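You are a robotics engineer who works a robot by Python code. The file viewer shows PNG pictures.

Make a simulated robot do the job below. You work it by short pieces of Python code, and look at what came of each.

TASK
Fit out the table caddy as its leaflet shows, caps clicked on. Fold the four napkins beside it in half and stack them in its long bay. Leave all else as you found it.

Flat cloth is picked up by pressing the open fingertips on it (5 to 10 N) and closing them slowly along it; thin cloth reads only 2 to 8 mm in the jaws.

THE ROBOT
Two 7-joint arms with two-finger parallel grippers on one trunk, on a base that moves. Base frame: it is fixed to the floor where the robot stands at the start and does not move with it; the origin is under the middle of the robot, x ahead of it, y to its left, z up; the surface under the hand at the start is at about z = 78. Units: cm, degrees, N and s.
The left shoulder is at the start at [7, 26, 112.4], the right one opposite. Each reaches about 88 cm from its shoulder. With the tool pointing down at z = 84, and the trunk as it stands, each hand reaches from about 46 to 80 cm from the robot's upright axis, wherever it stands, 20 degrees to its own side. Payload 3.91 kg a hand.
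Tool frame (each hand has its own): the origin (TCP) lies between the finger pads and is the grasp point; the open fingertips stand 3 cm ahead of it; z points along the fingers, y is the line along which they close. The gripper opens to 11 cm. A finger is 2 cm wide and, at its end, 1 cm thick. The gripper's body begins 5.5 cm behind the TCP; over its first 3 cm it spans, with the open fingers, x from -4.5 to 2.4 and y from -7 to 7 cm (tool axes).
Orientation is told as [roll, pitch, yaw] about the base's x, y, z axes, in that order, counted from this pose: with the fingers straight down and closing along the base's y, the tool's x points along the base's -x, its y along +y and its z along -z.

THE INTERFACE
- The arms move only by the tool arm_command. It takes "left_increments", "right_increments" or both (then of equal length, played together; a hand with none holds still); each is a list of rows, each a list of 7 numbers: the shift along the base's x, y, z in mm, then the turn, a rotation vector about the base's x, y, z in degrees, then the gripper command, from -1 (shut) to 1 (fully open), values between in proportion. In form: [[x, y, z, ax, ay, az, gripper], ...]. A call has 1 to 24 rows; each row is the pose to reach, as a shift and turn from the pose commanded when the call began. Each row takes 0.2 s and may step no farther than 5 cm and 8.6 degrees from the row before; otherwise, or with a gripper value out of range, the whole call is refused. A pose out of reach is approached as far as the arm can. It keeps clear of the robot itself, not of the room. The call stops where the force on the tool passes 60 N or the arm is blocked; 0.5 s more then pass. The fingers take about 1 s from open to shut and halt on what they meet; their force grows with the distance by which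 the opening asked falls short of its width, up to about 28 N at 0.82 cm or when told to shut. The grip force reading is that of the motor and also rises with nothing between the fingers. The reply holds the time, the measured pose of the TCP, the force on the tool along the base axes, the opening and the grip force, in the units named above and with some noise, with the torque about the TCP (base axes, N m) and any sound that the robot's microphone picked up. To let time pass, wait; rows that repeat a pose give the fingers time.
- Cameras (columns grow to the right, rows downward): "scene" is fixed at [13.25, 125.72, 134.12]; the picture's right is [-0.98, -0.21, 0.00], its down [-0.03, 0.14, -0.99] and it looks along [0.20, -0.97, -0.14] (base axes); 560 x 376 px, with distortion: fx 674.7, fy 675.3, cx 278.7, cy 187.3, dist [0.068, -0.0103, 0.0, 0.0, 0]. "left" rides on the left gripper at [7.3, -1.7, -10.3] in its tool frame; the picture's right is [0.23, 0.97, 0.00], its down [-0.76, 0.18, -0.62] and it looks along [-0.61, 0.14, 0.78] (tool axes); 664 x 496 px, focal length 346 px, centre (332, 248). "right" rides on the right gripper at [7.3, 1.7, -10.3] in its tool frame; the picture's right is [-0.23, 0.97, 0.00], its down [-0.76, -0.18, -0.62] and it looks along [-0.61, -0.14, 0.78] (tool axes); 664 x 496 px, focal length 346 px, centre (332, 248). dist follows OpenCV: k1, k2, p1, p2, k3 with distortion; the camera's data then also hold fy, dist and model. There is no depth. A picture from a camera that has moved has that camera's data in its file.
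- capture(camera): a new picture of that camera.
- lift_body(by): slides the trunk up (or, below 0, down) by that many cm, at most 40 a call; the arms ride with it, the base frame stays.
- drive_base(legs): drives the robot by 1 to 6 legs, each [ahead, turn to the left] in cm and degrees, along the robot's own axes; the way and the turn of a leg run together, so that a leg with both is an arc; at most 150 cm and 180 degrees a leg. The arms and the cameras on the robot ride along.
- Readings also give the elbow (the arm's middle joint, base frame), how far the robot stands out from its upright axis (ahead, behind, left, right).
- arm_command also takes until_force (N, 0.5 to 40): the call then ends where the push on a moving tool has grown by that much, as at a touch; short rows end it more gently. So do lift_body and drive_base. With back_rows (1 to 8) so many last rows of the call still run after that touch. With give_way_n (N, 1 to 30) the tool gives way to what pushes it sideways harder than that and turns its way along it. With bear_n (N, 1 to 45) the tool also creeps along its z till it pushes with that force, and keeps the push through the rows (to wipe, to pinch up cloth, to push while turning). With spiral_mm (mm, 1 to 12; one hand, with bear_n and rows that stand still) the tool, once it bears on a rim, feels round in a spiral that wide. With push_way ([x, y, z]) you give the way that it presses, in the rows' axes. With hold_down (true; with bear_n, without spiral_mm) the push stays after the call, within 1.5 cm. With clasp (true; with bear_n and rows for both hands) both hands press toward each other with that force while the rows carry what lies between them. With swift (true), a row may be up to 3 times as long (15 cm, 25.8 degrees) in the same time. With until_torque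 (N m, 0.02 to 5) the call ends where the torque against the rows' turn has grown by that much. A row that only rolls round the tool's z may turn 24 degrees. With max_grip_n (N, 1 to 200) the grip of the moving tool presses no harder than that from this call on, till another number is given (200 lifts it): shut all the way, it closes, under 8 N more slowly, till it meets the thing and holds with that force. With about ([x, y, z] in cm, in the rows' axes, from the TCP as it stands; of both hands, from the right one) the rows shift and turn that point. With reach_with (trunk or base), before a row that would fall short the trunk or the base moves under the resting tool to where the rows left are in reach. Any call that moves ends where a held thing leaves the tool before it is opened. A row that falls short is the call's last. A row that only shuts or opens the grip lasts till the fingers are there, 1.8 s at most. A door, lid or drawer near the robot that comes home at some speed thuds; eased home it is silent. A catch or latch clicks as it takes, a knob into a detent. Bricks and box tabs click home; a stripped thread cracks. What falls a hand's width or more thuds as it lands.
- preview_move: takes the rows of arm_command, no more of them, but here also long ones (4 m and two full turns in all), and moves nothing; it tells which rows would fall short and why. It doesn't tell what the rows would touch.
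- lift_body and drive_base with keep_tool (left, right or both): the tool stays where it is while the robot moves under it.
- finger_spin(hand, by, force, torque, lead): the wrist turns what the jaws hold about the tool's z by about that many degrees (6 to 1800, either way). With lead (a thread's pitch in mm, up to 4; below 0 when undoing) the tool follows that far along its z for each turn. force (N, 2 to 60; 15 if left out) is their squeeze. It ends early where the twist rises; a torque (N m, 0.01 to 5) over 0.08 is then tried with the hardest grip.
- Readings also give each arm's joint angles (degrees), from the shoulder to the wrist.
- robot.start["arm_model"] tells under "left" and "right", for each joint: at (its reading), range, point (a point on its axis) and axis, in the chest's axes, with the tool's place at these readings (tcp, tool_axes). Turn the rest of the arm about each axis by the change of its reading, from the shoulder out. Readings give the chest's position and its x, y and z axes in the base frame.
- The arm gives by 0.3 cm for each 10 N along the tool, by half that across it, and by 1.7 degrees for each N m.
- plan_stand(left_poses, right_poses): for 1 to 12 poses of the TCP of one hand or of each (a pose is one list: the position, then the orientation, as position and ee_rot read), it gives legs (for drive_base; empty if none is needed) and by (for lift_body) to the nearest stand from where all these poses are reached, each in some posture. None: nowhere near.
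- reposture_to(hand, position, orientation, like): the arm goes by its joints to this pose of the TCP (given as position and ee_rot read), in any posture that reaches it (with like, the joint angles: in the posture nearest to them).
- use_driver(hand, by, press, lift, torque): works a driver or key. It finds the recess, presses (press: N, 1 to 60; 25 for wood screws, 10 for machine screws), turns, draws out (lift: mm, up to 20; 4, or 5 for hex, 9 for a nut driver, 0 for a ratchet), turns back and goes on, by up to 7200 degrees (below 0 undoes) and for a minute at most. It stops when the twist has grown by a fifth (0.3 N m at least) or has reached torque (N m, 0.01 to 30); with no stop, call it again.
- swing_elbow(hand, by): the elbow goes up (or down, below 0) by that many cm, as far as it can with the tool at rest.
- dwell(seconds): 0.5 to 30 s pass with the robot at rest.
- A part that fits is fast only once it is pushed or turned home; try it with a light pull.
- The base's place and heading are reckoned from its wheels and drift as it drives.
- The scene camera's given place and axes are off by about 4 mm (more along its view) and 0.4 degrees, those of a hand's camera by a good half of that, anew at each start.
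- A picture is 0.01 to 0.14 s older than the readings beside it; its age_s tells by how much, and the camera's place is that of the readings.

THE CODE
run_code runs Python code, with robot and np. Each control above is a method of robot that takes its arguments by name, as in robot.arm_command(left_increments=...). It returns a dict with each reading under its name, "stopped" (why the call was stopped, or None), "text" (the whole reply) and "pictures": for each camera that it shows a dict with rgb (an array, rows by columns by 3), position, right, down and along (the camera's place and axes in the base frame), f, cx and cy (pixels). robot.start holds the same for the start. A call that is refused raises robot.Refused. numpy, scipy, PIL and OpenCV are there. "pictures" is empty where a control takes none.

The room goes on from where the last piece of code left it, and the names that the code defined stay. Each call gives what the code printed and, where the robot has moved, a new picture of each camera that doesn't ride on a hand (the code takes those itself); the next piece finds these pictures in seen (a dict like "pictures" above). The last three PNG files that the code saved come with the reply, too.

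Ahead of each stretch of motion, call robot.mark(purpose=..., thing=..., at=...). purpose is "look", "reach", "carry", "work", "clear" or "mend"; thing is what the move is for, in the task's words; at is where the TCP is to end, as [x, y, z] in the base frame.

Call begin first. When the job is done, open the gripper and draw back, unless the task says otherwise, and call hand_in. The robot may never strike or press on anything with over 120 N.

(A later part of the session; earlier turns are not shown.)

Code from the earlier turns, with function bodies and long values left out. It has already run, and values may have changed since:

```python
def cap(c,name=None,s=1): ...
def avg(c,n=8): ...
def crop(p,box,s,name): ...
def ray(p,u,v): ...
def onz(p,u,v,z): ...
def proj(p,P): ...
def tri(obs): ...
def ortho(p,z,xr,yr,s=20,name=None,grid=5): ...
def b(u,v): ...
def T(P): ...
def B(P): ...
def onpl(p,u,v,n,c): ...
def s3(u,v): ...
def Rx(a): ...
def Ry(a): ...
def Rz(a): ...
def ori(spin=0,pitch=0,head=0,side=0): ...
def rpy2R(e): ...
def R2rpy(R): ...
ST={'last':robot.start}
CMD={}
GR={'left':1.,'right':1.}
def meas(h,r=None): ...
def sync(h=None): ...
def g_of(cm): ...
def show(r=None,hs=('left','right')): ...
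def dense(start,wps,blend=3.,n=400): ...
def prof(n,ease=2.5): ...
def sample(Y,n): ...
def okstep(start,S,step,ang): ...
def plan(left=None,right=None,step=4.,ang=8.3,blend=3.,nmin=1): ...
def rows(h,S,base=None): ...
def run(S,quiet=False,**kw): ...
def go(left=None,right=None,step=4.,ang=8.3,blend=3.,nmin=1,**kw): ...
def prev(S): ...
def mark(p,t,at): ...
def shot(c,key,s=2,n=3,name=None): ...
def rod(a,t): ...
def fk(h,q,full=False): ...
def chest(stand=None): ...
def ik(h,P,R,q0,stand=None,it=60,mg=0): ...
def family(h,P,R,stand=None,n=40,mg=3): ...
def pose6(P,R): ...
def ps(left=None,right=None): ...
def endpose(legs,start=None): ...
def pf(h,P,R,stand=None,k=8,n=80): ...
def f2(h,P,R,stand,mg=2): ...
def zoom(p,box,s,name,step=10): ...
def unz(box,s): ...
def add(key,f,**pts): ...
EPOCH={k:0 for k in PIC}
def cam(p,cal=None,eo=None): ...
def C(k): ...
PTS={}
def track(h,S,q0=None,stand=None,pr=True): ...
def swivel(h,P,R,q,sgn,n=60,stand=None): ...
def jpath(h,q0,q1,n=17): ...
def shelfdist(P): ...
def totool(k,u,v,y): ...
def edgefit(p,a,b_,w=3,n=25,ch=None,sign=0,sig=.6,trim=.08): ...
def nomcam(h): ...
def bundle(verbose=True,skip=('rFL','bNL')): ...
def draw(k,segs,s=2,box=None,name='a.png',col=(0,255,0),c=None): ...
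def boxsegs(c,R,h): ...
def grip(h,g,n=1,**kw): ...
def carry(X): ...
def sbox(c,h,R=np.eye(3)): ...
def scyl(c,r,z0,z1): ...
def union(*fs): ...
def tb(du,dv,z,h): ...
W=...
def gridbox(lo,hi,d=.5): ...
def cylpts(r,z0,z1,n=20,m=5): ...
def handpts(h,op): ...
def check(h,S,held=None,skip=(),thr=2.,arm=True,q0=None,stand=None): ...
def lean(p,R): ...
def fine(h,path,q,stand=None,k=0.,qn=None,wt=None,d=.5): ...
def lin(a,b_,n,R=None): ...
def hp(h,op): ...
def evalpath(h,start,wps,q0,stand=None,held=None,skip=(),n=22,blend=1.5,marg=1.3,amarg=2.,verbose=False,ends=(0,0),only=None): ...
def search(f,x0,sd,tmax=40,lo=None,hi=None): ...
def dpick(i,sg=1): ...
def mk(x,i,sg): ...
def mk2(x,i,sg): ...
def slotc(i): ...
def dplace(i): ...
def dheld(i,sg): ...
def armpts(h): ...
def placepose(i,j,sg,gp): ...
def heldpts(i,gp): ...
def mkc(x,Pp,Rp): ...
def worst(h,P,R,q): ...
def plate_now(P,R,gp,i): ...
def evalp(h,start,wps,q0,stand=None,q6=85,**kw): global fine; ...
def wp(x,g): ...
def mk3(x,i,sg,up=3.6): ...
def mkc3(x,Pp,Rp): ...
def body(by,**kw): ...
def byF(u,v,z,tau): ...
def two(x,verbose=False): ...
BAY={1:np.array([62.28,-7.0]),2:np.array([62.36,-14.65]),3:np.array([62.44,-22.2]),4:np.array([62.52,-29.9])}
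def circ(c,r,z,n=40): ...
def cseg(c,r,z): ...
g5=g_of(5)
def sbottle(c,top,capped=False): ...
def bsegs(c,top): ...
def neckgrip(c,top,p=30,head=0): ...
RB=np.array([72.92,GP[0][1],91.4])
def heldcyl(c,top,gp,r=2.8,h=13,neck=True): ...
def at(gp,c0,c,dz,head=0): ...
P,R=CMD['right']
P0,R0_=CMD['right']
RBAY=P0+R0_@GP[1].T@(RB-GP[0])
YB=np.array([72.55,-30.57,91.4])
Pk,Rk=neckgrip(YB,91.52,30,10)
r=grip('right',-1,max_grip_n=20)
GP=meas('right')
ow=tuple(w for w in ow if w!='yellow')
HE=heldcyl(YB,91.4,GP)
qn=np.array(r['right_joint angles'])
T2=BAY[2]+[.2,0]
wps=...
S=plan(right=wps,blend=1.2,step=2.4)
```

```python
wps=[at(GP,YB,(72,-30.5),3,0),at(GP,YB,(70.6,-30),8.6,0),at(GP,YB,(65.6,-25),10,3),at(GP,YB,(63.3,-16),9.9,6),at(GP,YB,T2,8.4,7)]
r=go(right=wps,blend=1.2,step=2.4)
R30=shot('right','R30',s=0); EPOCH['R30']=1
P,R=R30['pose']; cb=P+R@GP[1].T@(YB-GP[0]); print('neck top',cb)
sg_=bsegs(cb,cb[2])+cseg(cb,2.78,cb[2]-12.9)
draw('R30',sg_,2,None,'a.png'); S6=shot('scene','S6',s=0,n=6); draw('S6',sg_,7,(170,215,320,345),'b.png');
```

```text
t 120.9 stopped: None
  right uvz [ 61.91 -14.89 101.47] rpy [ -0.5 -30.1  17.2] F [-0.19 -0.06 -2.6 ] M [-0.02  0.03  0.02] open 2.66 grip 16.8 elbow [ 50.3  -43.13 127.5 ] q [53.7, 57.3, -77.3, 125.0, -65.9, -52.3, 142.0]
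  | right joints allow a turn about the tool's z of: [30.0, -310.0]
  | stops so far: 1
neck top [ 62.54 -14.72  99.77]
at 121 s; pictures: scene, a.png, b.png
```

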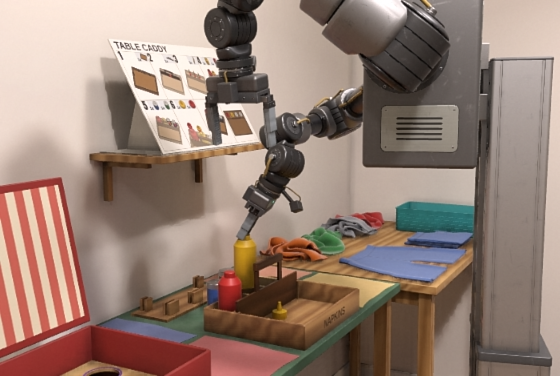

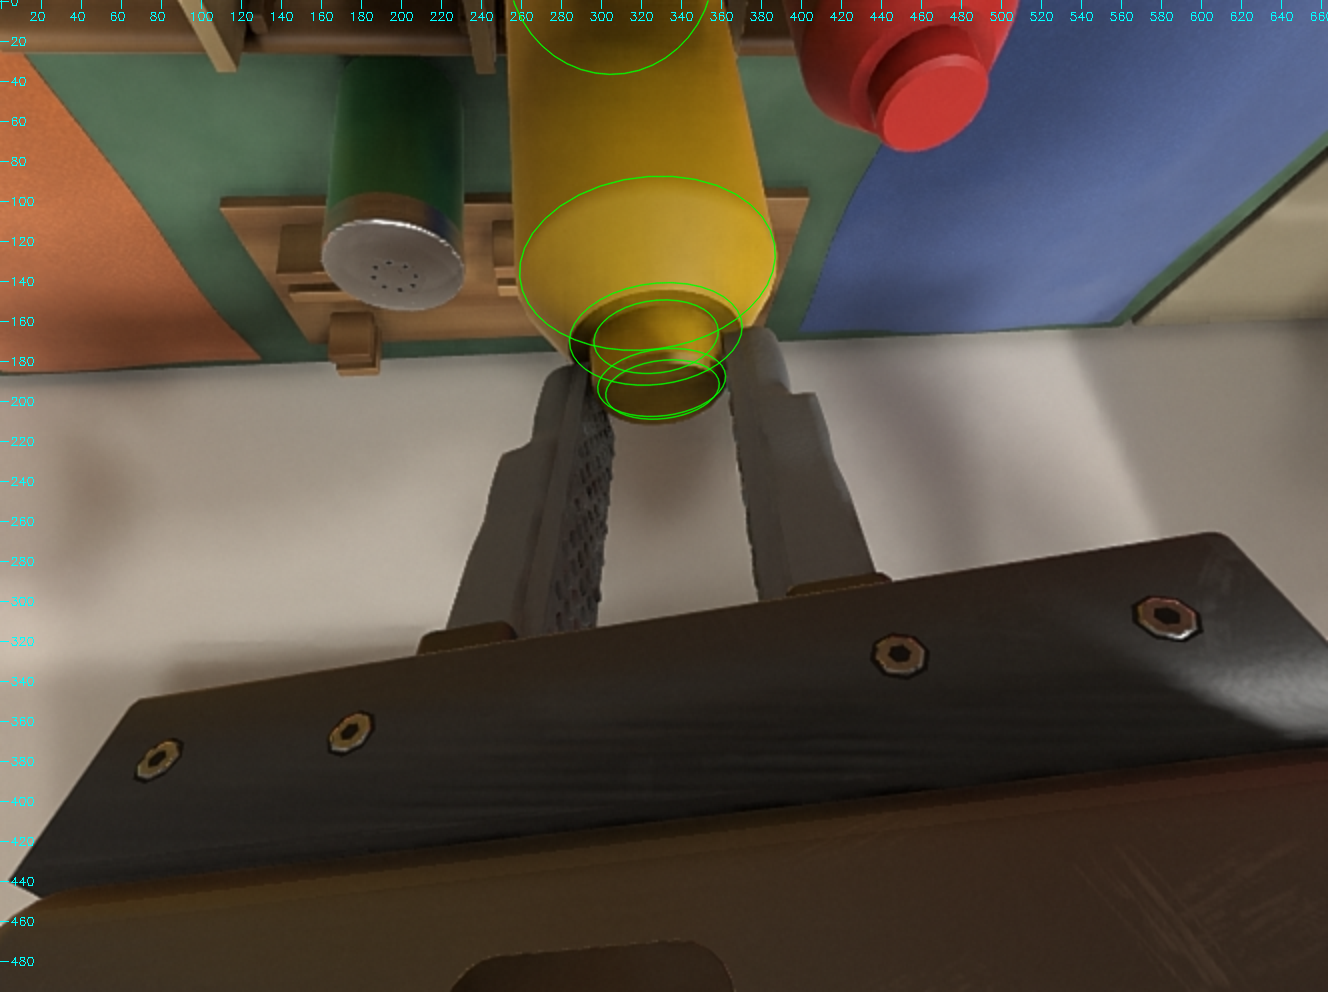

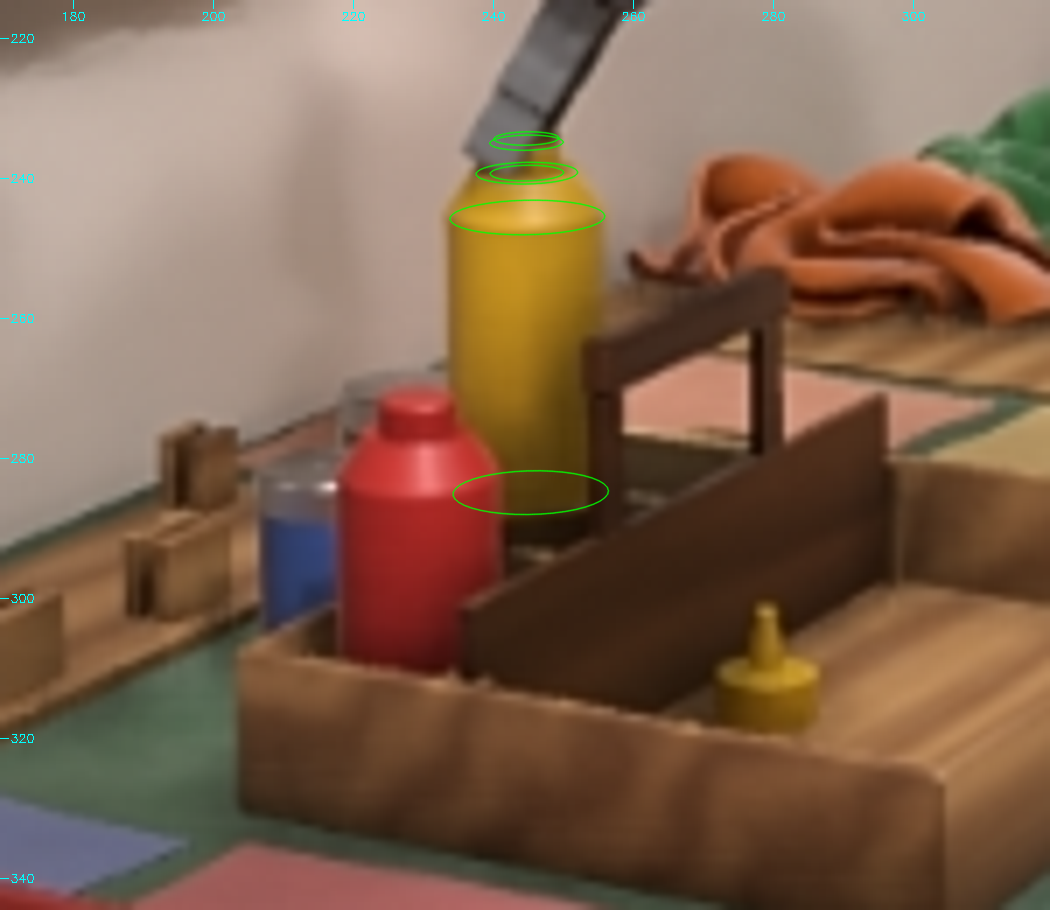

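```python
P,R=CMD['right']; P=P+[0,.1,0]
go(right=[([P[0],P[1],95.0],R)],step=2.0,quiet=True)
r=go(right=[([P[0],P[1],93.2],R)],step=.6,until_force=4)
R31=shot('right','R31',s=2); EPOCH['R31']=1
P0,R0_=meas('right'); YBAY=P0+R0_@GP[1].T@(YB-GP[0]); print(YBAY)
def ssegs(c,top,r=2.62): return cseg(c,r,top-.2)+cseg(c,r,top-1.4)+cseg(c,.7,top)
draw('R23',ssegs(PTS['green'],87.88)+cseg(PTS['green'],2.6,78.4),6,(140,170,270,320),'a.png'); draw('R26',ssegs(PTS['blue'],86.9),6,(20,20,180,160),'b.png');
```

```text
t 124.1 stopped: stopped in row 5 (right hand): the force on the tool changed by as much as was asked; the commanded pose now lies on the row's line, as far along as the tool got
  right uvz [ 61.98 -14.85  93.92] rpy [ -0.4 -30.   17.2] F [-0.2  -0.38 -0.7 ] M [-0.13  0.04 -0.01] open 2.66 grip 16.9 elbow [ 47.66 -43.75 123.7 ] q [42.6, 56.7, -79.4, 114.8, -38.3, -54.2, 116.3]
  | right joints allow a turn about the tool's z of: [60.0, -310.0]
  | stops so far: 1
  | stopped in row 5 (right hand): the force on the tool changed by as much as was asked; the commanded pose now lies on the row's line, as far along as the tool got
[ 62.61 -14.67  92.22]
at 124 s; pictures: scene, R31.png, a.png, b.png
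```

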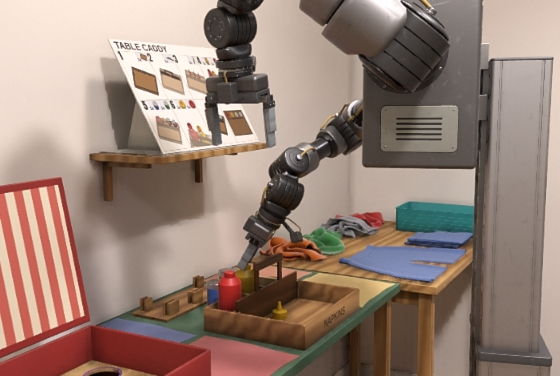

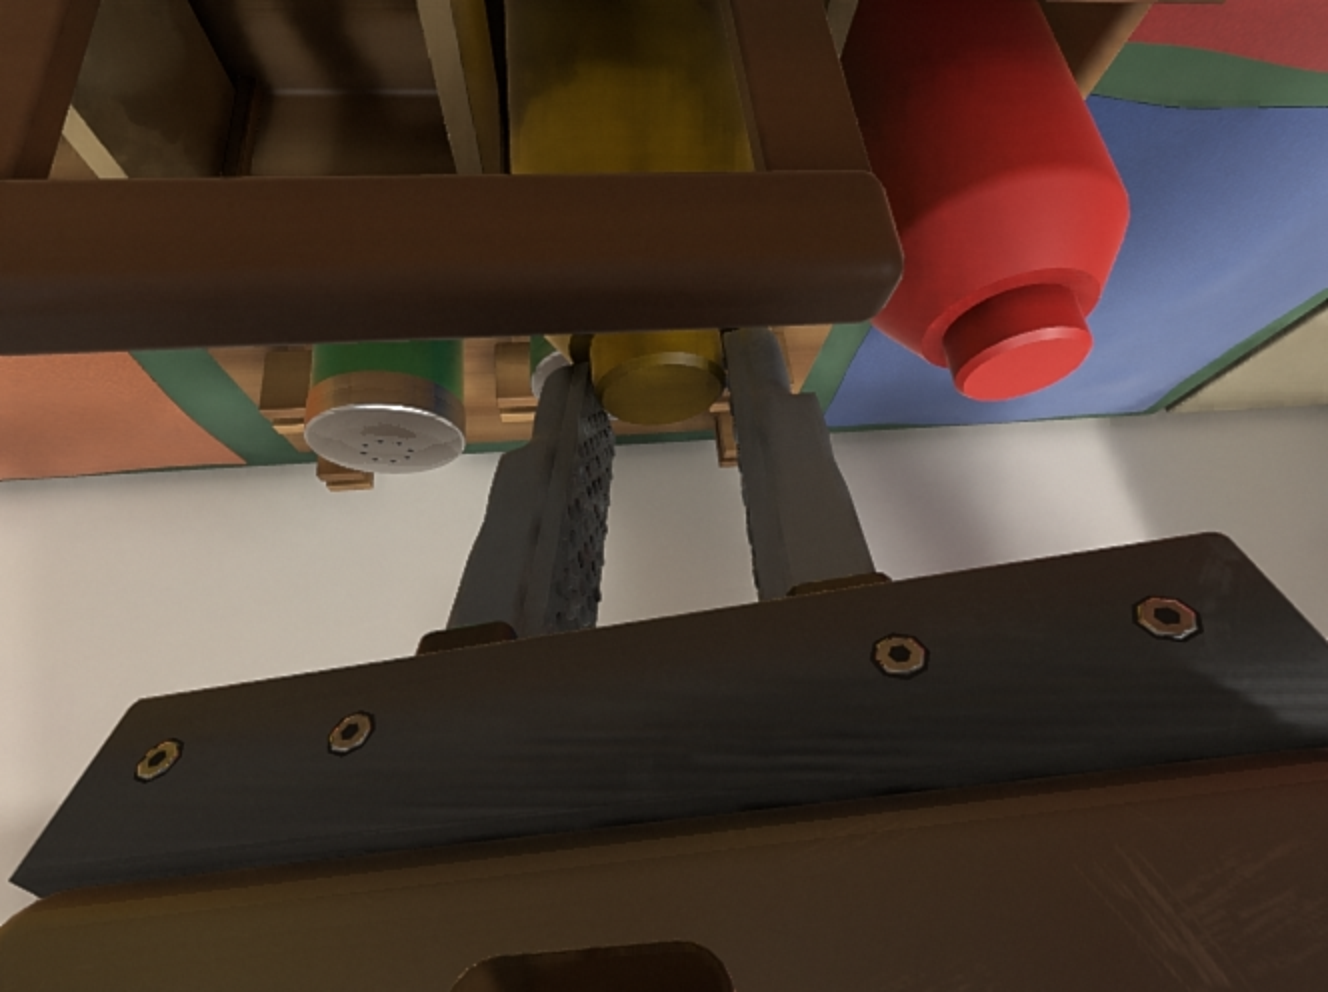

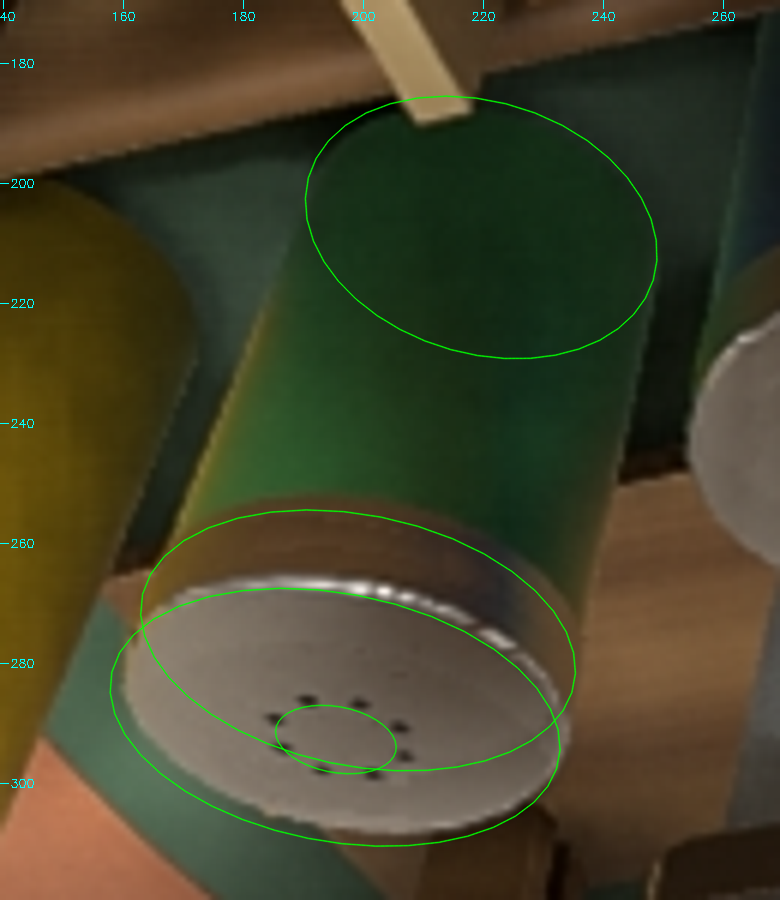

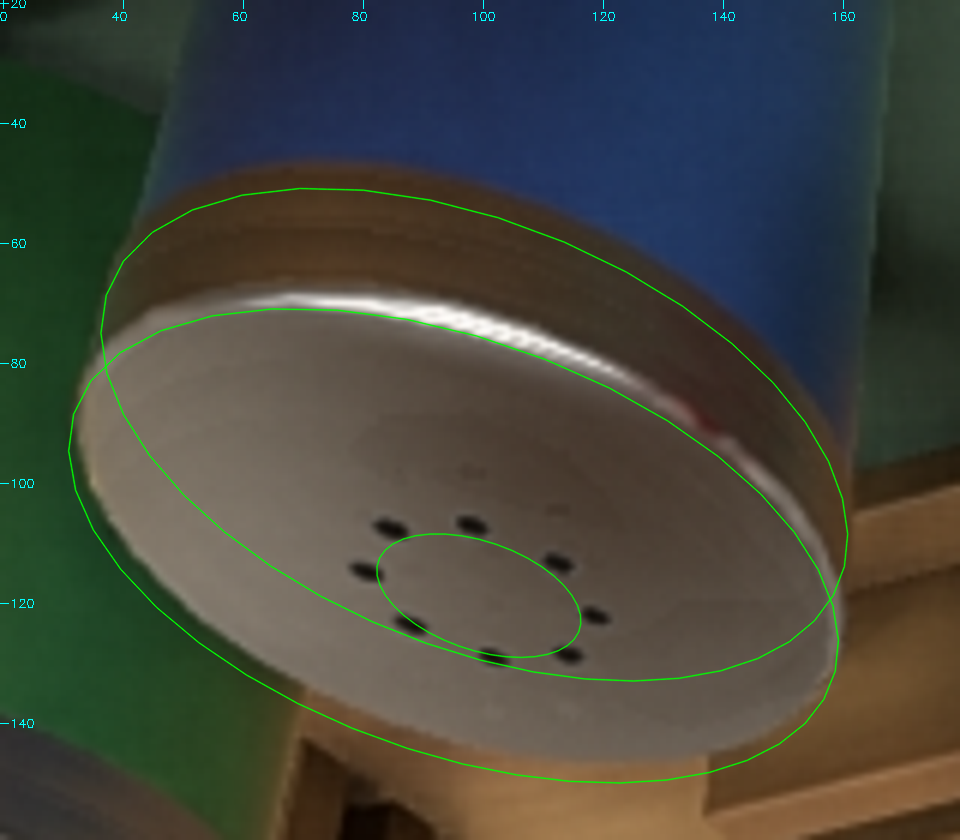

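```python
YBAY[2]=92.22; W['yellow']=sbottle(YBAY,92.22); ow=ow+('yellow',)
GS=np.array([73.2,-22.97,87.88]); BS=np.array([71.53,-15.17,86.9])
W['green']=scyl(GS,2.6,78.4,87.7); W['blue']=scyl(BS,2.6,78.4,86.7)
def lidgrip(c,zlow,p,head):
    R=ori(0,p,head); tipc=np.array([c[0],c[1],zlow+np.sin(np.radians(p))*.95])+Rz(head)@[.4,0,0]; return tipc-2.6*R[:,2],R
sync('right'); P0,R0_=CMD['right']; qn=np.array(ST['last']['right_joint angles'])
g7=g_of(7.2); Pk,Rk=lidgrip(GS,86.2,20,15); print(Pk)
wa=[(P0+[0,0,2.6],R0_,g5),((66.5,-20,95.5),ori(0,28,17),g7),(Pk+[-1.2,-.3,3.2],Rk,g7)]
_,q1=evalp('right',(P0,R0_,g_of(4.4)),wa,qn,only=ow,verbose=True,n=24,ends=(2,0))
_,q2=evalp('right',wa[-1],[(Pk,Rk,g_of(6.8))],q1,only=ow,verbose=True,n=8)
gp=(Pk,Rk); HE=heldcyl(GS,87.7,gp,2.6,9.3,False); T3=BAY[3]+[.45,0]
wb=[at(gp,GS,(72.3,-22.9),2.5,0),at(gp,GS,(70.6,-22.7),7.2,-3),at(gp,GS,(66,-22.3),7.8,-10),at(gp,GS,T3,7,-15),at(gp,GS,T3,.83,-15)]
evalp('right',(Pk,Rk,-1),[(*w,-1) for w in wb],q2,held=HE,only=[w for w in ow if w!='green'],verbose=True,n=36,blend=1.2)
```

```text
[ 72.73 -23.1   88.97]
cost 6.0 len 16 jt 113 jstep 3 err 0.02 limit margin [109.  80.  68.  27.  36.  61.  49.] {'fing/green': 2.2, 'fing/handle': 1.7, 'fing/yellow': 0.9, 'j5/shelf': 1.4}
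    [ 62.  -14.8  94.6] [ 43.  57. -79. 116. -41. -54. 119.] elb [ 48. -44. 124.] j5 [ 55. -23. 117.]
    [ 62.3 -15.3  96.2] [ 45.  58. -78. 117. -46. -53. 123.] elb [ 48. -44. 125.] j5 [ 55. -23. 118.]
    [ 64.  -17.2  96.1] [ 46.  60. -78. 114. -44. -48. 119.] elb [ 48. -45. 126.] j5 [ 57. -25. 119.]
    [ 65.9 -19.3  95.6] [ 46.  62. -77. 110. -42. -43. 115.] elb [ 47. -46. 127.] j5 [ 58. -27. 118.]
    [ 67.4 -20.6  94.9] [ 47.  62. -77. 106. -42. -39. 113.] elb [ 48. -46. 127.] j5 [ 60. -28. 118.]
    [ 69.5 -22.   93.5] [ 48.  60. -77.  98. -45. -34. 112.] elb [ 48. -45. 127.] j5 [ 62. -28. 118.]
    [ 71.5 -23.4  92.2] [ 50.  57. -77.  90. -48. -28. 110.] elb [ 49. -44. 126.] j5 [ 65. -29. 117.]
    max|q6| 54 total 6.0
cost 6.7 len 3 jt 25 jstep 1 err 0.01 limit margin [114.  77.  69.  55.  37.  87.  63.] {'fing/green': 0.9, 'fing/blue': 0.9, 'cam/handle': 1.6, 'j5/shelf': 1.4}
    [ 71.7 -23.4  91.7] [ 50.  57. -77.  89. -47. -28. 109.] elb [ 49. -43. 126.] j5 [ 65. -29. 116.]
    [ 71.9 -23.3  91.3] [ 49.  56. -77.  88. -46. -28. 108.] elb [ 50. -43. 126.] j5 [ 65. -29. 116.]
    [ 72.  -23.3  90.8] [ 49.  56. -77.  87. -46. -28. 108.] elb [ 50. -43. 125.] j5 [ 65. -29. 115.]
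    [ 72.2 -23.2  90.3] [ 49.  55. -77.  85. -45. -27. 107.] elb [ 50. -43. 125.] j5 [ 65. -29. 115.]
    [ 72.4 -23.2  89.9] [ 49.  55. -78.  84. -44. -27. 106.] elb [ 50. -42. 125.] j5 [ 66. -29. 115.]
    [ 72.6 -23.1  89.4] [ 48.  54. -78.  83. -44. -27. 106.] elb [ 50. -42. 125.] j5 [ 66. -28. 114.]
    [ 72.7 -23.1  89. ] [ 48.  54. -78.  82. -43. -27. 105.] elb [ 50. -42. 124.] j5 [ 66. -28. 114.]
    max|q6| 28 total 6.7
cost 40.3 len 21 jt 174 jstep 2 err 0.01 limit margin [108.  77.  68.  31.  21.  70.  27.] {'fing/blue': 1.9, 'fing/handle': 0.7, 'fing/p3': 0.9, 'fing/p2': 0.9, 'fing/yellow': 0.8, 'body/handle': 1.3, 'cam/handle': 1.6, 'held/blue': 2.4, 'held/tray': -0.1, 'held/long': 1.7, 'held/handle': 1.4, 'held/p3': 0.8, 'held/p2': 1.0, 'held/yellow': 2.2, 'wrist/shelf': 4.1, 'j5/shelf': 1.3}
    [ 72.5 -23.1  89.5] [ 49.  54. -78.  83. -44. -27. 106.] elb [ 50. -42. 125.] j5 [ 66. -28. 114.]
    [ 71.5 -23.   92.5] [ 50.  57. -76.  90. -49. -29. 111.] elb [ 50. -43. 126.] j5 [ 65. -28. 117.]
    [ 70.1 -22.8  95.8] [ 52.  60. -75.  98. -55. -32. 120.] elb [ 49. -44. 128.] j5 [ 64. -28. 121.]
    [ 66.7 -22.5  96.6] [ 51.  61. -75. 106. -60. -37. 132.] elb [ 49. -45. 128.] j5 [ 61. -27. 121.]
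    [ 63.6 -22.3  96.3] [ 50.  61. -76. 112. -63. -42. 143.] elb [ 48. -45. 127.] j5 [ 59. -26. 121.]
    [ 62.4 -22.2  93.5] [ 46.  60. -77. 110. -58. -45. 142.] elb [ 48. -45. 126.] j5 [ 58. -26. 118.]
    [ 62.4 -22.2  89.8] [ 42.  58. -79. 105. -48. -45. 134.] elb [ 47. -45. 124.] j5 [ 58. -26. 114.]
    max|q6| 45 total 40.3
at 124 s; pictures: none, as the robot has not moved
```

```python
Pk,Rk=lidgrip(GS,86.15,23,15)
wa=[(P0+[0,0,2.8],R0_,g5),((66.5,-20,95.7),ori(0,29,17),g7),(Pk+[-1.3,-.3,3.2],Rk,g7)]
mark('clear','yellow bottle',P0+[0,0,2.8]); grip('right',g_of(4.6),quiet=True)
mark('reach','green shaker',Pk)
r=go(right=wa,blend=1.5,step=3.2); print(armpts('right')[3:6])
R32=shot('right','R32',s=0); EPOCH['R32']=1
def ssegs(c,top,r=2.6): return cseg(c,r,top-.42)+cseg(c,r,top-1.6)+cseg(c,.8,top)
draw('R32',ssegs(GS,87.88)+ssegs(BS,86.9),2,None,'a.png')
gp=(Pk,Rk); HE=heldcyl(GS,87.7,gp,2.6,9.3,False)
wb=[at(gp,GS,(72.4,-22.9),2.5,0),at(gp,GS,(70.8,-22.7),7.5,-3),at(gp,GS,(66,-22.3),8,-10),at(gp,GS,T3,7.2,-15),at(gp,GS,T3,2.2,-15)]
q2=fine('right',[(Pk,Rk)],r['right_joint angles'])[-1][0]
evalp('right',(Pk,Rk,-1),[(*w,-1) for w in wb],q2,held=HE,only=[w for w in ow if w!='green'],verbose=True,n=36,blend=1.2)
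P,R=at(gp,GS,T3,.83,-15); print({k:{w:round(float(W[w](X@R.T+P).min()),1) for w in('handle','p2','p3','yellow')} for k,X in handpts('right',6).items()})
```

```text
t 126.7 stopped: None
  right uvz [ 71.23 -23.33  92.17] rpy [  0.  -23.1  15.1] F [-0.38 -0.12  0.2 ] M [ 0.   -0.04  0.01] open 7.22 grip 0.0 elbow [ 48.38 -44.36 125.8 ] q [46.6, 58.6, -74.7, 92.1, -43.4, -30.9, 107.6]
  | right joints allow a turn about the tool's z of: [70.0, -300.0]
  | stops so far: 1
[[ 48.34 -44.3  125.8 ]
 [ 63.57 -29.28 116.28]
 [ 64.03 -25.22 109.69]]
cost 12.1 len 20 jt 172 jstep 2 err 0.01 limit margin [106.  78.  71.  30.  24.  66.  28.] {'fing/blue': 1.9, 'fing/handle': 0.8, 'fing/p3': 2.2, 'fing/p2': 2.2, 'fing/yellow': 1.3, 'body/handle': 2.4, 'cam/handle': 1.0, 'held/blue': 2.4, 'held/tray': 0.7, 'held/long': 1.7, 'held/handle': 1.4, 'held/p3': 0.8, 'held/p2': 1.0, 'held/yellow': 2.2, 'wrist/shelf': 4.9, 'j5/shelf': 2.6}
    [ 72.4 -23.1  89.5] [ 46.  55. -76.  85. -40. -29. 104.] elb [ 49. -43. 124.] j5 [ 64. -29. 114.]
    [ 71.5 -23.   92.4] [ 47.  58. -74.  92. -44. -31. 109.] elb [ 49. -44. 126.] j5 [ 64. -29. 116.]
    [ 70.4 -22.9  95.7] [ 49.  60. -73.  99. -51. -34. 117.] elb [ 48. -45. 127.] j5 [ 63. -28. 120.]
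    [ 67.3 -22.5  96.7] [ 48.  62. -73. 106. -55. -39. 128.] elb [ 48. -46. 128.] j5 [ 61. -27. 121.]
    [ 64.4 -22.3  96.7] [ 47.  62. -74. 112. -59. -44. 138.] elb [ 48. -46. 127.] j5 [ 59. -26. 121.]
    [ 62.3 -22.2  94.7] [ 44.  61. -75. 113. -57. -48. 142.] elb [ 47. -46. 126.] j5 [ 57. -26. 119.]
    [ 62.3 -22.2  91.1] [ 40.  60. -76. 108. -47. -49. 133.] elb [ 46. -45. 124.] j5 [ 57. -26. 115.]
    max|q6| 49 total 12.1
{'fing': {'handle': 0.3, 'p2': 0.8, 'p3': 0.8, 'yellow': 0.3}, 'body': {'handle': 0.2, 'p2': 7.7, 'p3': 7.7, 'yellow': 3.1}, 'cam': {'handle': 5.3, 'p2': 11.4, 'p3': 12.0, 'yellow': 10.1}}
at 127 s; pictures: scene, a.png
```

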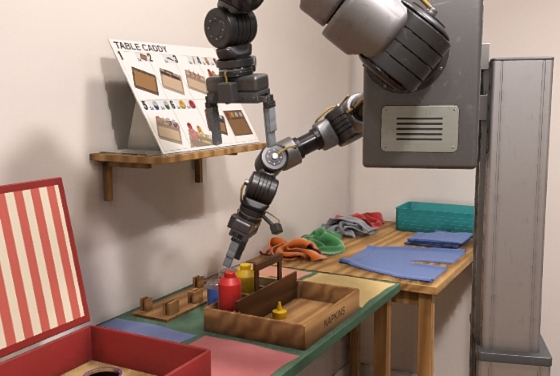

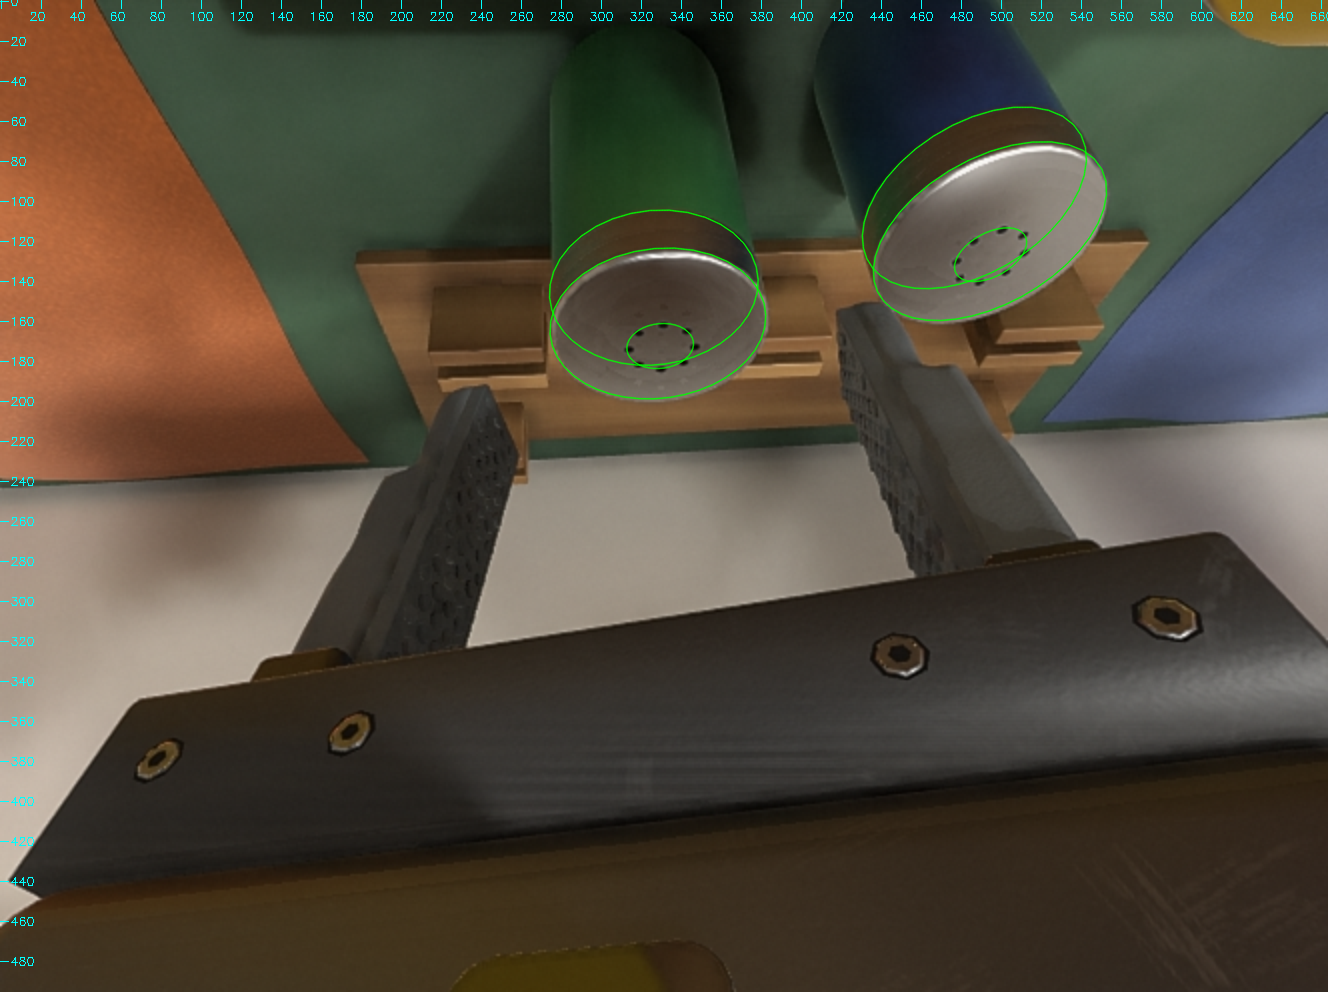

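```python
sync('right'); Pk,Rk=lidgrip(GS,86.25,21,15); T3=np.array([63.0,-22.45])
P,R=at((Pk,Rk),GS,T3,.83,-15); print({k:{w:round(float(W[w](X@R.T+P).min()),1) for w in('handle','p2','p3','yellow')} for k,X in handpts('right',6).items()})
r=go(right=[(Pk,Rk,g_of(6.8))],step=1.4,until_force=4,quiet=True)
r=grip('right',-1,max_grip_n=20)
assert 4.9<r['right_opening']<5.5
GP=meas('right'); del W['green']; ow=tuple(w for w in ow if w!='green')
mark('carry','green shaker',at(GP,GS,T3,.83,-15)[0])
wb=[at(GP,GS,(72.5,-22.9),2.6,0),at(GP,GS,(70.8,-22.7),7.8,-3),at(GP,GS,(66,-22.5),8.3,-10),at(GP,GS,T3,7.0,-15)]
r=go(right=wb,blend=1.2,step=2.2); print(armpts('right')[3:6])
R33=shot('right','R33',s=0); EPOCH['R33']=1
P,R=R33['pose']; cb=P+R@GP[1].T@(GS-GP[0]); print(cb)
draw('R33',ssegs(cb,cb[2])+cseg(cb,2.6,cb[2]-9.4),2,None,'a.png');
```

```text
{'fing': {'handle': 0.7, 'p2': 0.9, 'p3': 0.9, 'yellow': 0.5}, 'body': {'handle': 0.5, 'p2': 8.0, 'p3': 8.0, 'yellow': 3.2}, 'cam': {'handle': 5.2, 'p2': 11.5, 'p3': 12.1, 'yellow': 10.0}}
t 129.7 stopped: None
  right uvz [ 72.72 -23.08  88.98] rpy [  0.2 -20.9  14.6] F [-0.44  0.07  0.8 ] M [-0.01 -0.03  0.02] open 5.18 grip 18.5 elbow [ 49.62 -41.98 124.3 ] q [47.4, 54.1, -77.2, 82.6, -41.8, -27.0, 104.9]
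  | right joints allow a turn about the tool's z of: [350.0, -300.0]
  | stops so far: 1
t 132.0 stopped: None
  right uvz [ 62.56 -22.46  95.9 ] rpy [  0.3 -20.6  -0.6] F [-0.28  0.23 -1.5 ] M [-0.04 -0.01  0.  ] open 5.18 grip 18.7 elbow [ 47.92 -45.56 127.2 ] q [48.1, 61.4, -75.9, 113.4, -62.3, -44.4, 146.3]
  | right joints allow a turn about the tool's z of: [30.0, -320.0]
  | stops so far: 1
[[ 47.92 -45.55 127.16]
 [ 58.09 -25.55 120.46]
 [ 55.84 -22.49 113.7 ]]
[ 63.05 -22.48  94.8 ]
at 132 s; pictures: scene, a.png
```

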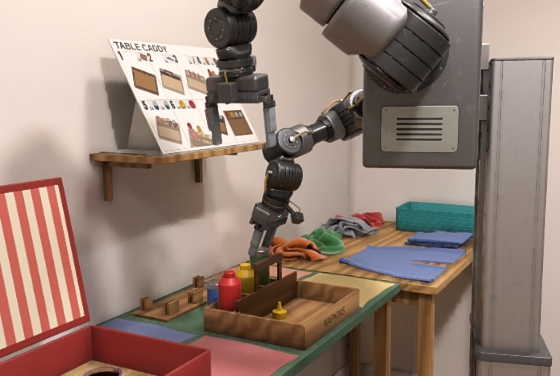

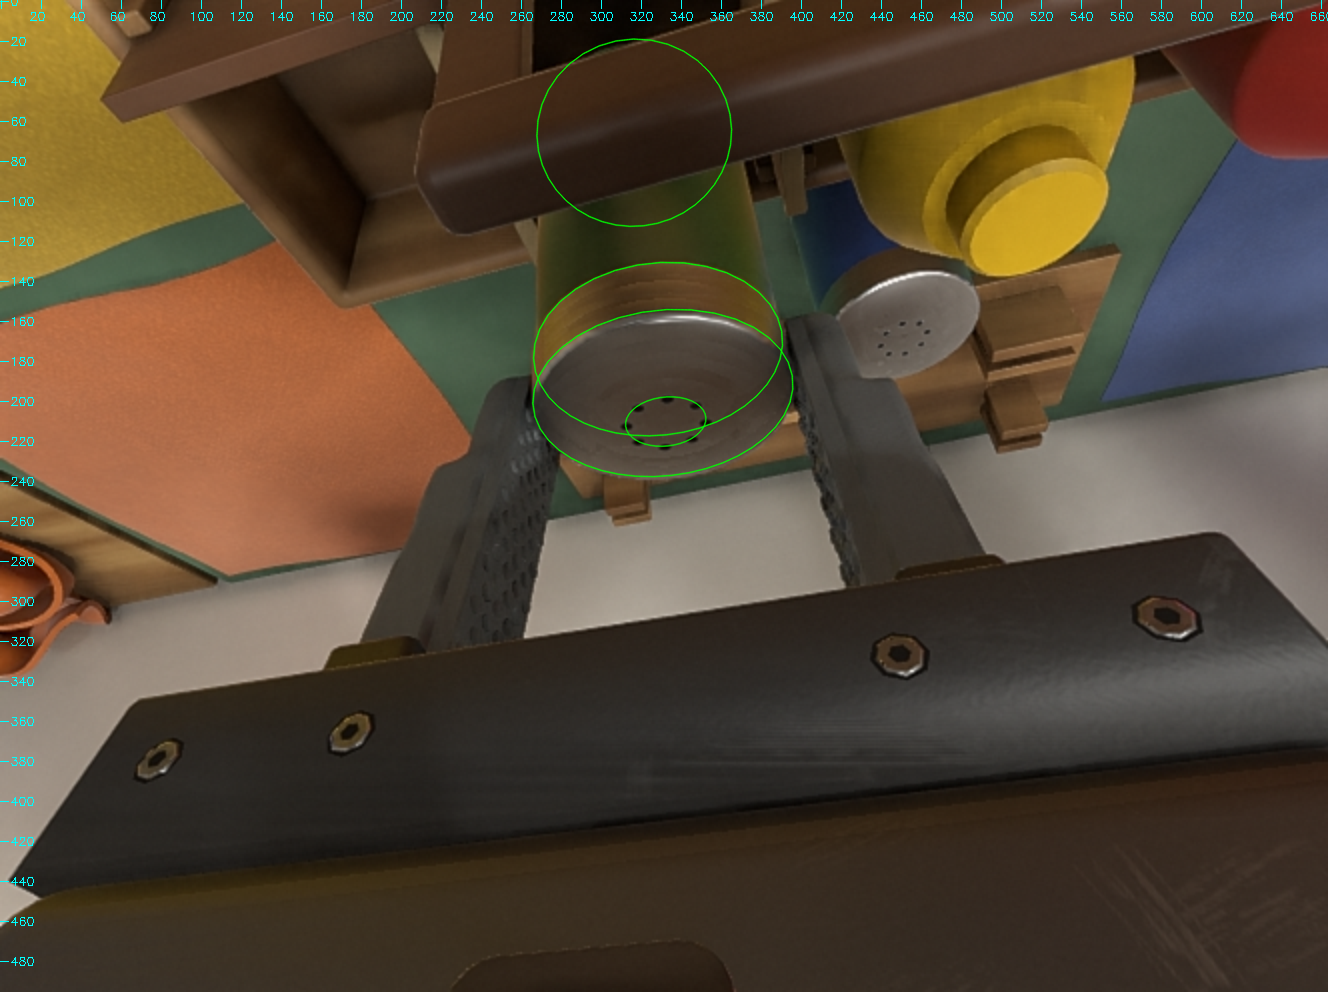

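```python
import inspect
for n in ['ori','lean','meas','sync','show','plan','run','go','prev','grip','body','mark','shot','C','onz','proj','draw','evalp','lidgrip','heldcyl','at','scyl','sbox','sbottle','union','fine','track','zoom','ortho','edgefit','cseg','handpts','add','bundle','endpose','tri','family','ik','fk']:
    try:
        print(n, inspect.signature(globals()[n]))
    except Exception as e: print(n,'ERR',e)
show()
print(CMD, GR, W.keys(), ow, BAY, GS, BS, GP, T3)
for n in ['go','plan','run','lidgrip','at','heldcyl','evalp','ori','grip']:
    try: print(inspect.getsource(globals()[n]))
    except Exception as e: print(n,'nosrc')
```

```text
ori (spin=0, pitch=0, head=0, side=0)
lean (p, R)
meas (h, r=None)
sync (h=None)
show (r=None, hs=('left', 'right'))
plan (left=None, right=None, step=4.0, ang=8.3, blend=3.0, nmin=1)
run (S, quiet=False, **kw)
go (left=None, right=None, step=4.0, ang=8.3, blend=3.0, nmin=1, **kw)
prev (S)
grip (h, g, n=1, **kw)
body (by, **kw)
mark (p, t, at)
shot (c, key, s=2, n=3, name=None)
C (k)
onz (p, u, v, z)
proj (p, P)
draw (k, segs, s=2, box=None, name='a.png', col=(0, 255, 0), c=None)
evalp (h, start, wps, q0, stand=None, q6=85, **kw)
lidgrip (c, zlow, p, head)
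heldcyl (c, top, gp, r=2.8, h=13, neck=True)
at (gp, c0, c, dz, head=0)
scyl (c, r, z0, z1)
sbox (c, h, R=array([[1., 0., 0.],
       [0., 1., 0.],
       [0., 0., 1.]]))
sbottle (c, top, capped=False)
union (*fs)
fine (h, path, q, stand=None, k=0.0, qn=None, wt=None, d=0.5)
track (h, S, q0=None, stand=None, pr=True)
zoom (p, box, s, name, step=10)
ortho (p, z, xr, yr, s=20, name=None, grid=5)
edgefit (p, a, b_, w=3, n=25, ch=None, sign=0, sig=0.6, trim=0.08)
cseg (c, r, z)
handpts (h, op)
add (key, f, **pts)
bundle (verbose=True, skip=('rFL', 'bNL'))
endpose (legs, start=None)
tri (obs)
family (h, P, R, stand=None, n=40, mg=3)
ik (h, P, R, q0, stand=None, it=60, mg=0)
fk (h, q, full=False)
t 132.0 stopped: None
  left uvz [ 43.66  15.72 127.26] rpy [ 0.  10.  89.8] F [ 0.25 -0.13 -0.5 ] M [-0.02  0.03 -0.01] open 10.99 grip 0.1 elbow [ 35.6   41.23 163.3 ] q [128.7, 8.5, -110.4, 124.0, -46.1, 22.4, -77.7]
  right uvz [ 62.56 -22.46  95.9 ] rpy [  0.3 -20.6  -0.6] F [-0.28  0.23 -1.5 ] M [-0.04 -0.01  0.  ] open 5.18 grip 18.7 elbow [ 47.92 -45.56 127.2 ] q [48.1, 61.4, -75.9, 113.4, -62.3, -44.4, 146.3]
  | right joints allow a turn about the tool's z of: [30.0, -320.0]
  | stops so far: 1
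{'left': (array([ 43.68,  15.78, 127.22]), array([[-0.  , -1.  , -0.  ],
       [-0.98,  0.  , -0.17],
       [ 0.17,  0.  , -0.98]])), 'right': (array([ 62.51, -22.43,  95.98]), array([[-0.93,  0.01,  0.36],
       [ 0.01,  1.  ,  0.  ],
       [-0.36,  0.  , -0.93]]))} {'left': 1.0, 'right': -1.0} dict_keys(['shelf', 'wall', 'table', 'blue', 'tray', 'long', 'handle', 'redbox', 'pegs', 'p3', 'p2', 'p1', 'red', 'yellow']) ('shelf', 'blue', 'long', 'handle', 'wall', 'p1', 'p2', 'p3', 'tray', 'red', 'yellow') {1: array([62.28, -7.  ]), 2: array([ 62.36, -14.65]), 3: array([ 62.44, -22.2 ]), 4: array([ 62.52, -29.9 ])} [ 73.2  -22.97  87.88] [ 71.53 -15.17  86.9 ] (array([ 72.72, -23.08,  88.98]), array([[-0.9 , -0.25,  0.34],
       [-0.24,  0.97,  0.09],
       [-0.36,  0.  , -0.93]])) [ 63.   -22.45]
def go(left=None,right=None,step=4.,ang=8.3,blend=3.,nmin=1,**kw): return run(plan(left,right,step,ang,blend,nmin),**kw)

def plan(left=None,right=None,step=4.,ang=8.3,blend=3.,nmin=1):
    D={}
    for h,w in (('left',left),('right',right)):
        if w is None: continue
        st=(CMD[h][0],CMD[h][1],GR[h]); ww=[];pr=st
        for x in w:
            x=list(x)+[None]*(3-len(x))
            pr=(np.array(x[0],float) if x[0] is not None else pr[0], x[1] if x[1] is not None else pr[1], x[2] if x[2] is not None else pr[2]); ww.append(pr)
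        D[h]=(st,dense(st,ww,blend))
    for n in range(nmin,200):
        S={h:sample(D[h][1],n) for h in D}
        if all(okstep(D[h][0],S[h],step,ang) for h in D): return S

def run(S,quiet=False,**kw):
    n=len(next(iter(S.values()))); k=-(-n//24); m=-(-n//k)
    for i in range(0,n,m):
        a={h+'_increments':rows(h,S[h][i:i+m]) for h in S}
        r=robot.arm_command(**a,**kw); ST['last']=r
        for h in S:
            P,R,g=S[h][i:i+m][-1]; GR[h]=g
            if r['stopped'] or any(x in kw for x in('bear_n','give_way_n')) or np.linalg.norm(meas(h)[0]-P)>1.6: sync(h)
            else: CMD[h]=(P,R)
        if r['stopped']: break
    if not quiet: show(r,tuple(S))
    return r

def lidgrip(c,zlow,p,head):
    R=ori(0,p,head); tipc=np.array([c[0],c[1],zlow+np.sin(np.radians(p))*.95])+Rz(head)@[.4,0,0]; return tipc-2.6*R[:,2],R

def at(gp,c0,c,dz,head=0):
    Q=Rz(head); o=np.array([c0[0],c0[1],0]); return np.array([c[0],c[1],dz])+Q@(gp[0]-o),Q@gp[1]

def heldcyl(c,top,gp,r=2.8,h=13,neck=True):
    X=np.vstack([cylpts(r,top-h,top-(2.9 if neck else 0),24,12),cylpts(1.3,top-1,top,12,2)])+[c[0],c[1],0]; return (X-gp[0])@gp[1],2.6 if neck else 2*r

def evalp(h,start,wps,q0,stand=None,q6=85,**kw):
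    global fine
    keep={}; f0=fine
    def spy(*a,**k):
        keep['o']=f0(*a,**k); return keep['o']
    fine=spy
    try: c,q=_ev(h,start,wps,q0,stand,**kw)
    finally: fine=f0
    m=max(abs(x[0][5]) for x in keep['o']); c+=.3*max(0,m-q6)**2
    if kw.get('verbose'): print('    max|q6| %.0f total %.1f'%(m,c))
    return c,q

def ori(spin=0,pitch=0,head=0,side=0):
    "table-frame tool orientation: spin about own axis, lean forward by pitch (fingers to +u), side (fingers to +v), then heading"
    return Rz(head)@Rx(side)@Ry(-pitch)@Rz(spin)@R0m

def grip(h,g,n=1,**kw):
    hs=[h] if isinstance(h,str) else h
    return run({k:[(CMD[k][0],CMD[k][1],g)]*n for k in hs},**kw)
at 132 s; pictures: none, as the robot has not moved
```

```python
P0,R0=CMD['right']
mark('carry','green shaker',[P0[0],P0[1],89.8])
r=go(right=[(P0*[1,1,0]+[0,0,89.1],R0,-1)],step=1.0,until_force=3.5)
print(r['text'][:600])
```

```text
t 135.4 stopped: stopped in row 9 (right hand): the force on the tool changed by as much as was asked; the commanded pose now lies on the row's line, as far along as the tool got
  right uvz [ 62.63 -22.47  89.78] rpy [  0.4 -20.6  -0.5] F [-0.19 -0.06 -1.6 ] M [-0.01 -0.04  0.02] open 5.18 grip 18.7 elbow [ 46.76 -44.87 124.1 ] q [41.0, 58.7, -77.1, 104.6, -47.3, -45.5, 133.1]
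  | right joints allow a turn about the tool's z of: [40.0, -320.0]
  | stops so far: 1
  | stopped in row 9 (right hand): the force on the tool changed by as much as was asked; the commanded pose now lies on the row's line, as far along as the tool got
time: 135.4
left_position: [46.41, 1.91, 127.23]
left_ee_rot: [0.1, 10.0, 72.4]
left_wrist_force: [0.2, 0.0, -0.4]
left_wrist_torque: [-0.03, 0.03, -0.01]
left_opening: 10.99
left_finger_force: 0.0
left_joint angles: [128.7, 8.5, -110.4, 124.0, -46.1, 22.4, -77.7]
left_elbow: [46.4, 28.7, 163.3]
right_position: [53.04, -40.17, 89.78]
right_ee_rot: [0.4, -20.6, -17.9]
right_wrist_force: [-0.2, 0.0, -1.6]
right_wrist_torque: [-0.02, -0.04, 0.02]
right_opening: 5.18
right_finger_force: 18.7
right_joint angles: [41.0, 58.7, -77.1, 104.6, -47.3, -45.5, 133.1]
right_elbow: [31.2, -56.8, 124.1]
right
at 135 s; pictures: scene
```

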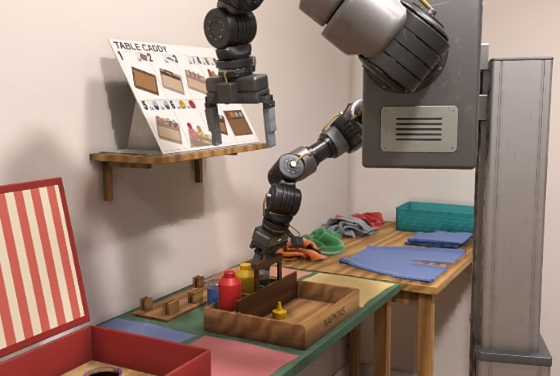

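```python
print(CMD['right'], meas('right'))
```

```text
(array([ 62.63, -22.47,  89.78]), array([[-0.94,  0.01,  0.35],
       [ 0.01,  1.  ,  0.  ],
       [-0.35,  0.01, -0.94]])) (array([ 62.63, -22.47,  89.78]), array([[-0.94,  0.01,  0.35],
       [ 0.01,  1.  ,  0.  ],
       [-0.35,  0.01, -0.94]]))
at 135 s; pictures: none, as the robot has not moved
```

```python
GBAY=np.array([62.63,-22.47])+ (GS[:2]-GP[0][:2])@Rz(-15)[:2,:2].T
print('green at',GBAY)
W['green']=scyl(GBAY,2.6,79.2,88.7)
Pn,Rn=CMD['right']; q0=np.array(ST['last']['right_joint angles'])
g6=g_of(6.0)
ow=('shelf','green','long','handle','wall','p1','p2','p3','tray','red','yellow')
res=[]
for head in (30,40,50,60,70):
  for p in (18,22,26):
    gp=lidgrip(BS,85.6,p,head)
    up=Pn+[0,0,3.6]
    pre=gp[0]+[0,0,5.0]
    mid=(np.array([66.5,-21.5,96.0]),Rz(head*.6)@ori(0,p,0),g_of(7))
    wps=[(up,Rn,g6),mid,(pre,gp[1],g7),(gp[0],gp[1],g7)]
    c,q=evalp('right',(Pn,Rn,g6),wps,q0,only=ow,ends=(3,0))
    res.append((round(c,1),head,p,q.round(0)))
for x in sorted(res,key=lambda x:x[0])[:8]: print(x)
```

```text
green at [ 63.12 -22.49]
(np.float64(8.4), 50, 26, array([ 47.,  51., -79.,  83., -35., -16.,  72.]))
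(np.float64(15.6), 40, 22, array([ 48.,  49., -78.,  83., -41., -23.,  84.]))
(np.float64(21.0), 40, 26, array([ 46.,  51., -78.,  86., -34., -23.,  82.]))
(np.float64(22.4), 30, 22, array([ 48.,  49., -78.,  85., -41., -28.,  94.]))
(np.float64(25.1), 60, 26, array([ 48.,  51., -80.,  80., -37.,  -9.,  62.]))
(np.float64(34.1), 50, 22, array([ 49.,  50., -79.,  81., -41., -17.,  74.]))
(np.float64(34.4), 30, 26, array([ 45.,  51., -78.,  88., -34., -29.,  92.]))
(np.float64(50.4), 30, 18, array([ 50.,  47., -78.,  82., -47., -27.,  97.]))
at 135 s; pictures: none, as the robot has not moved
```

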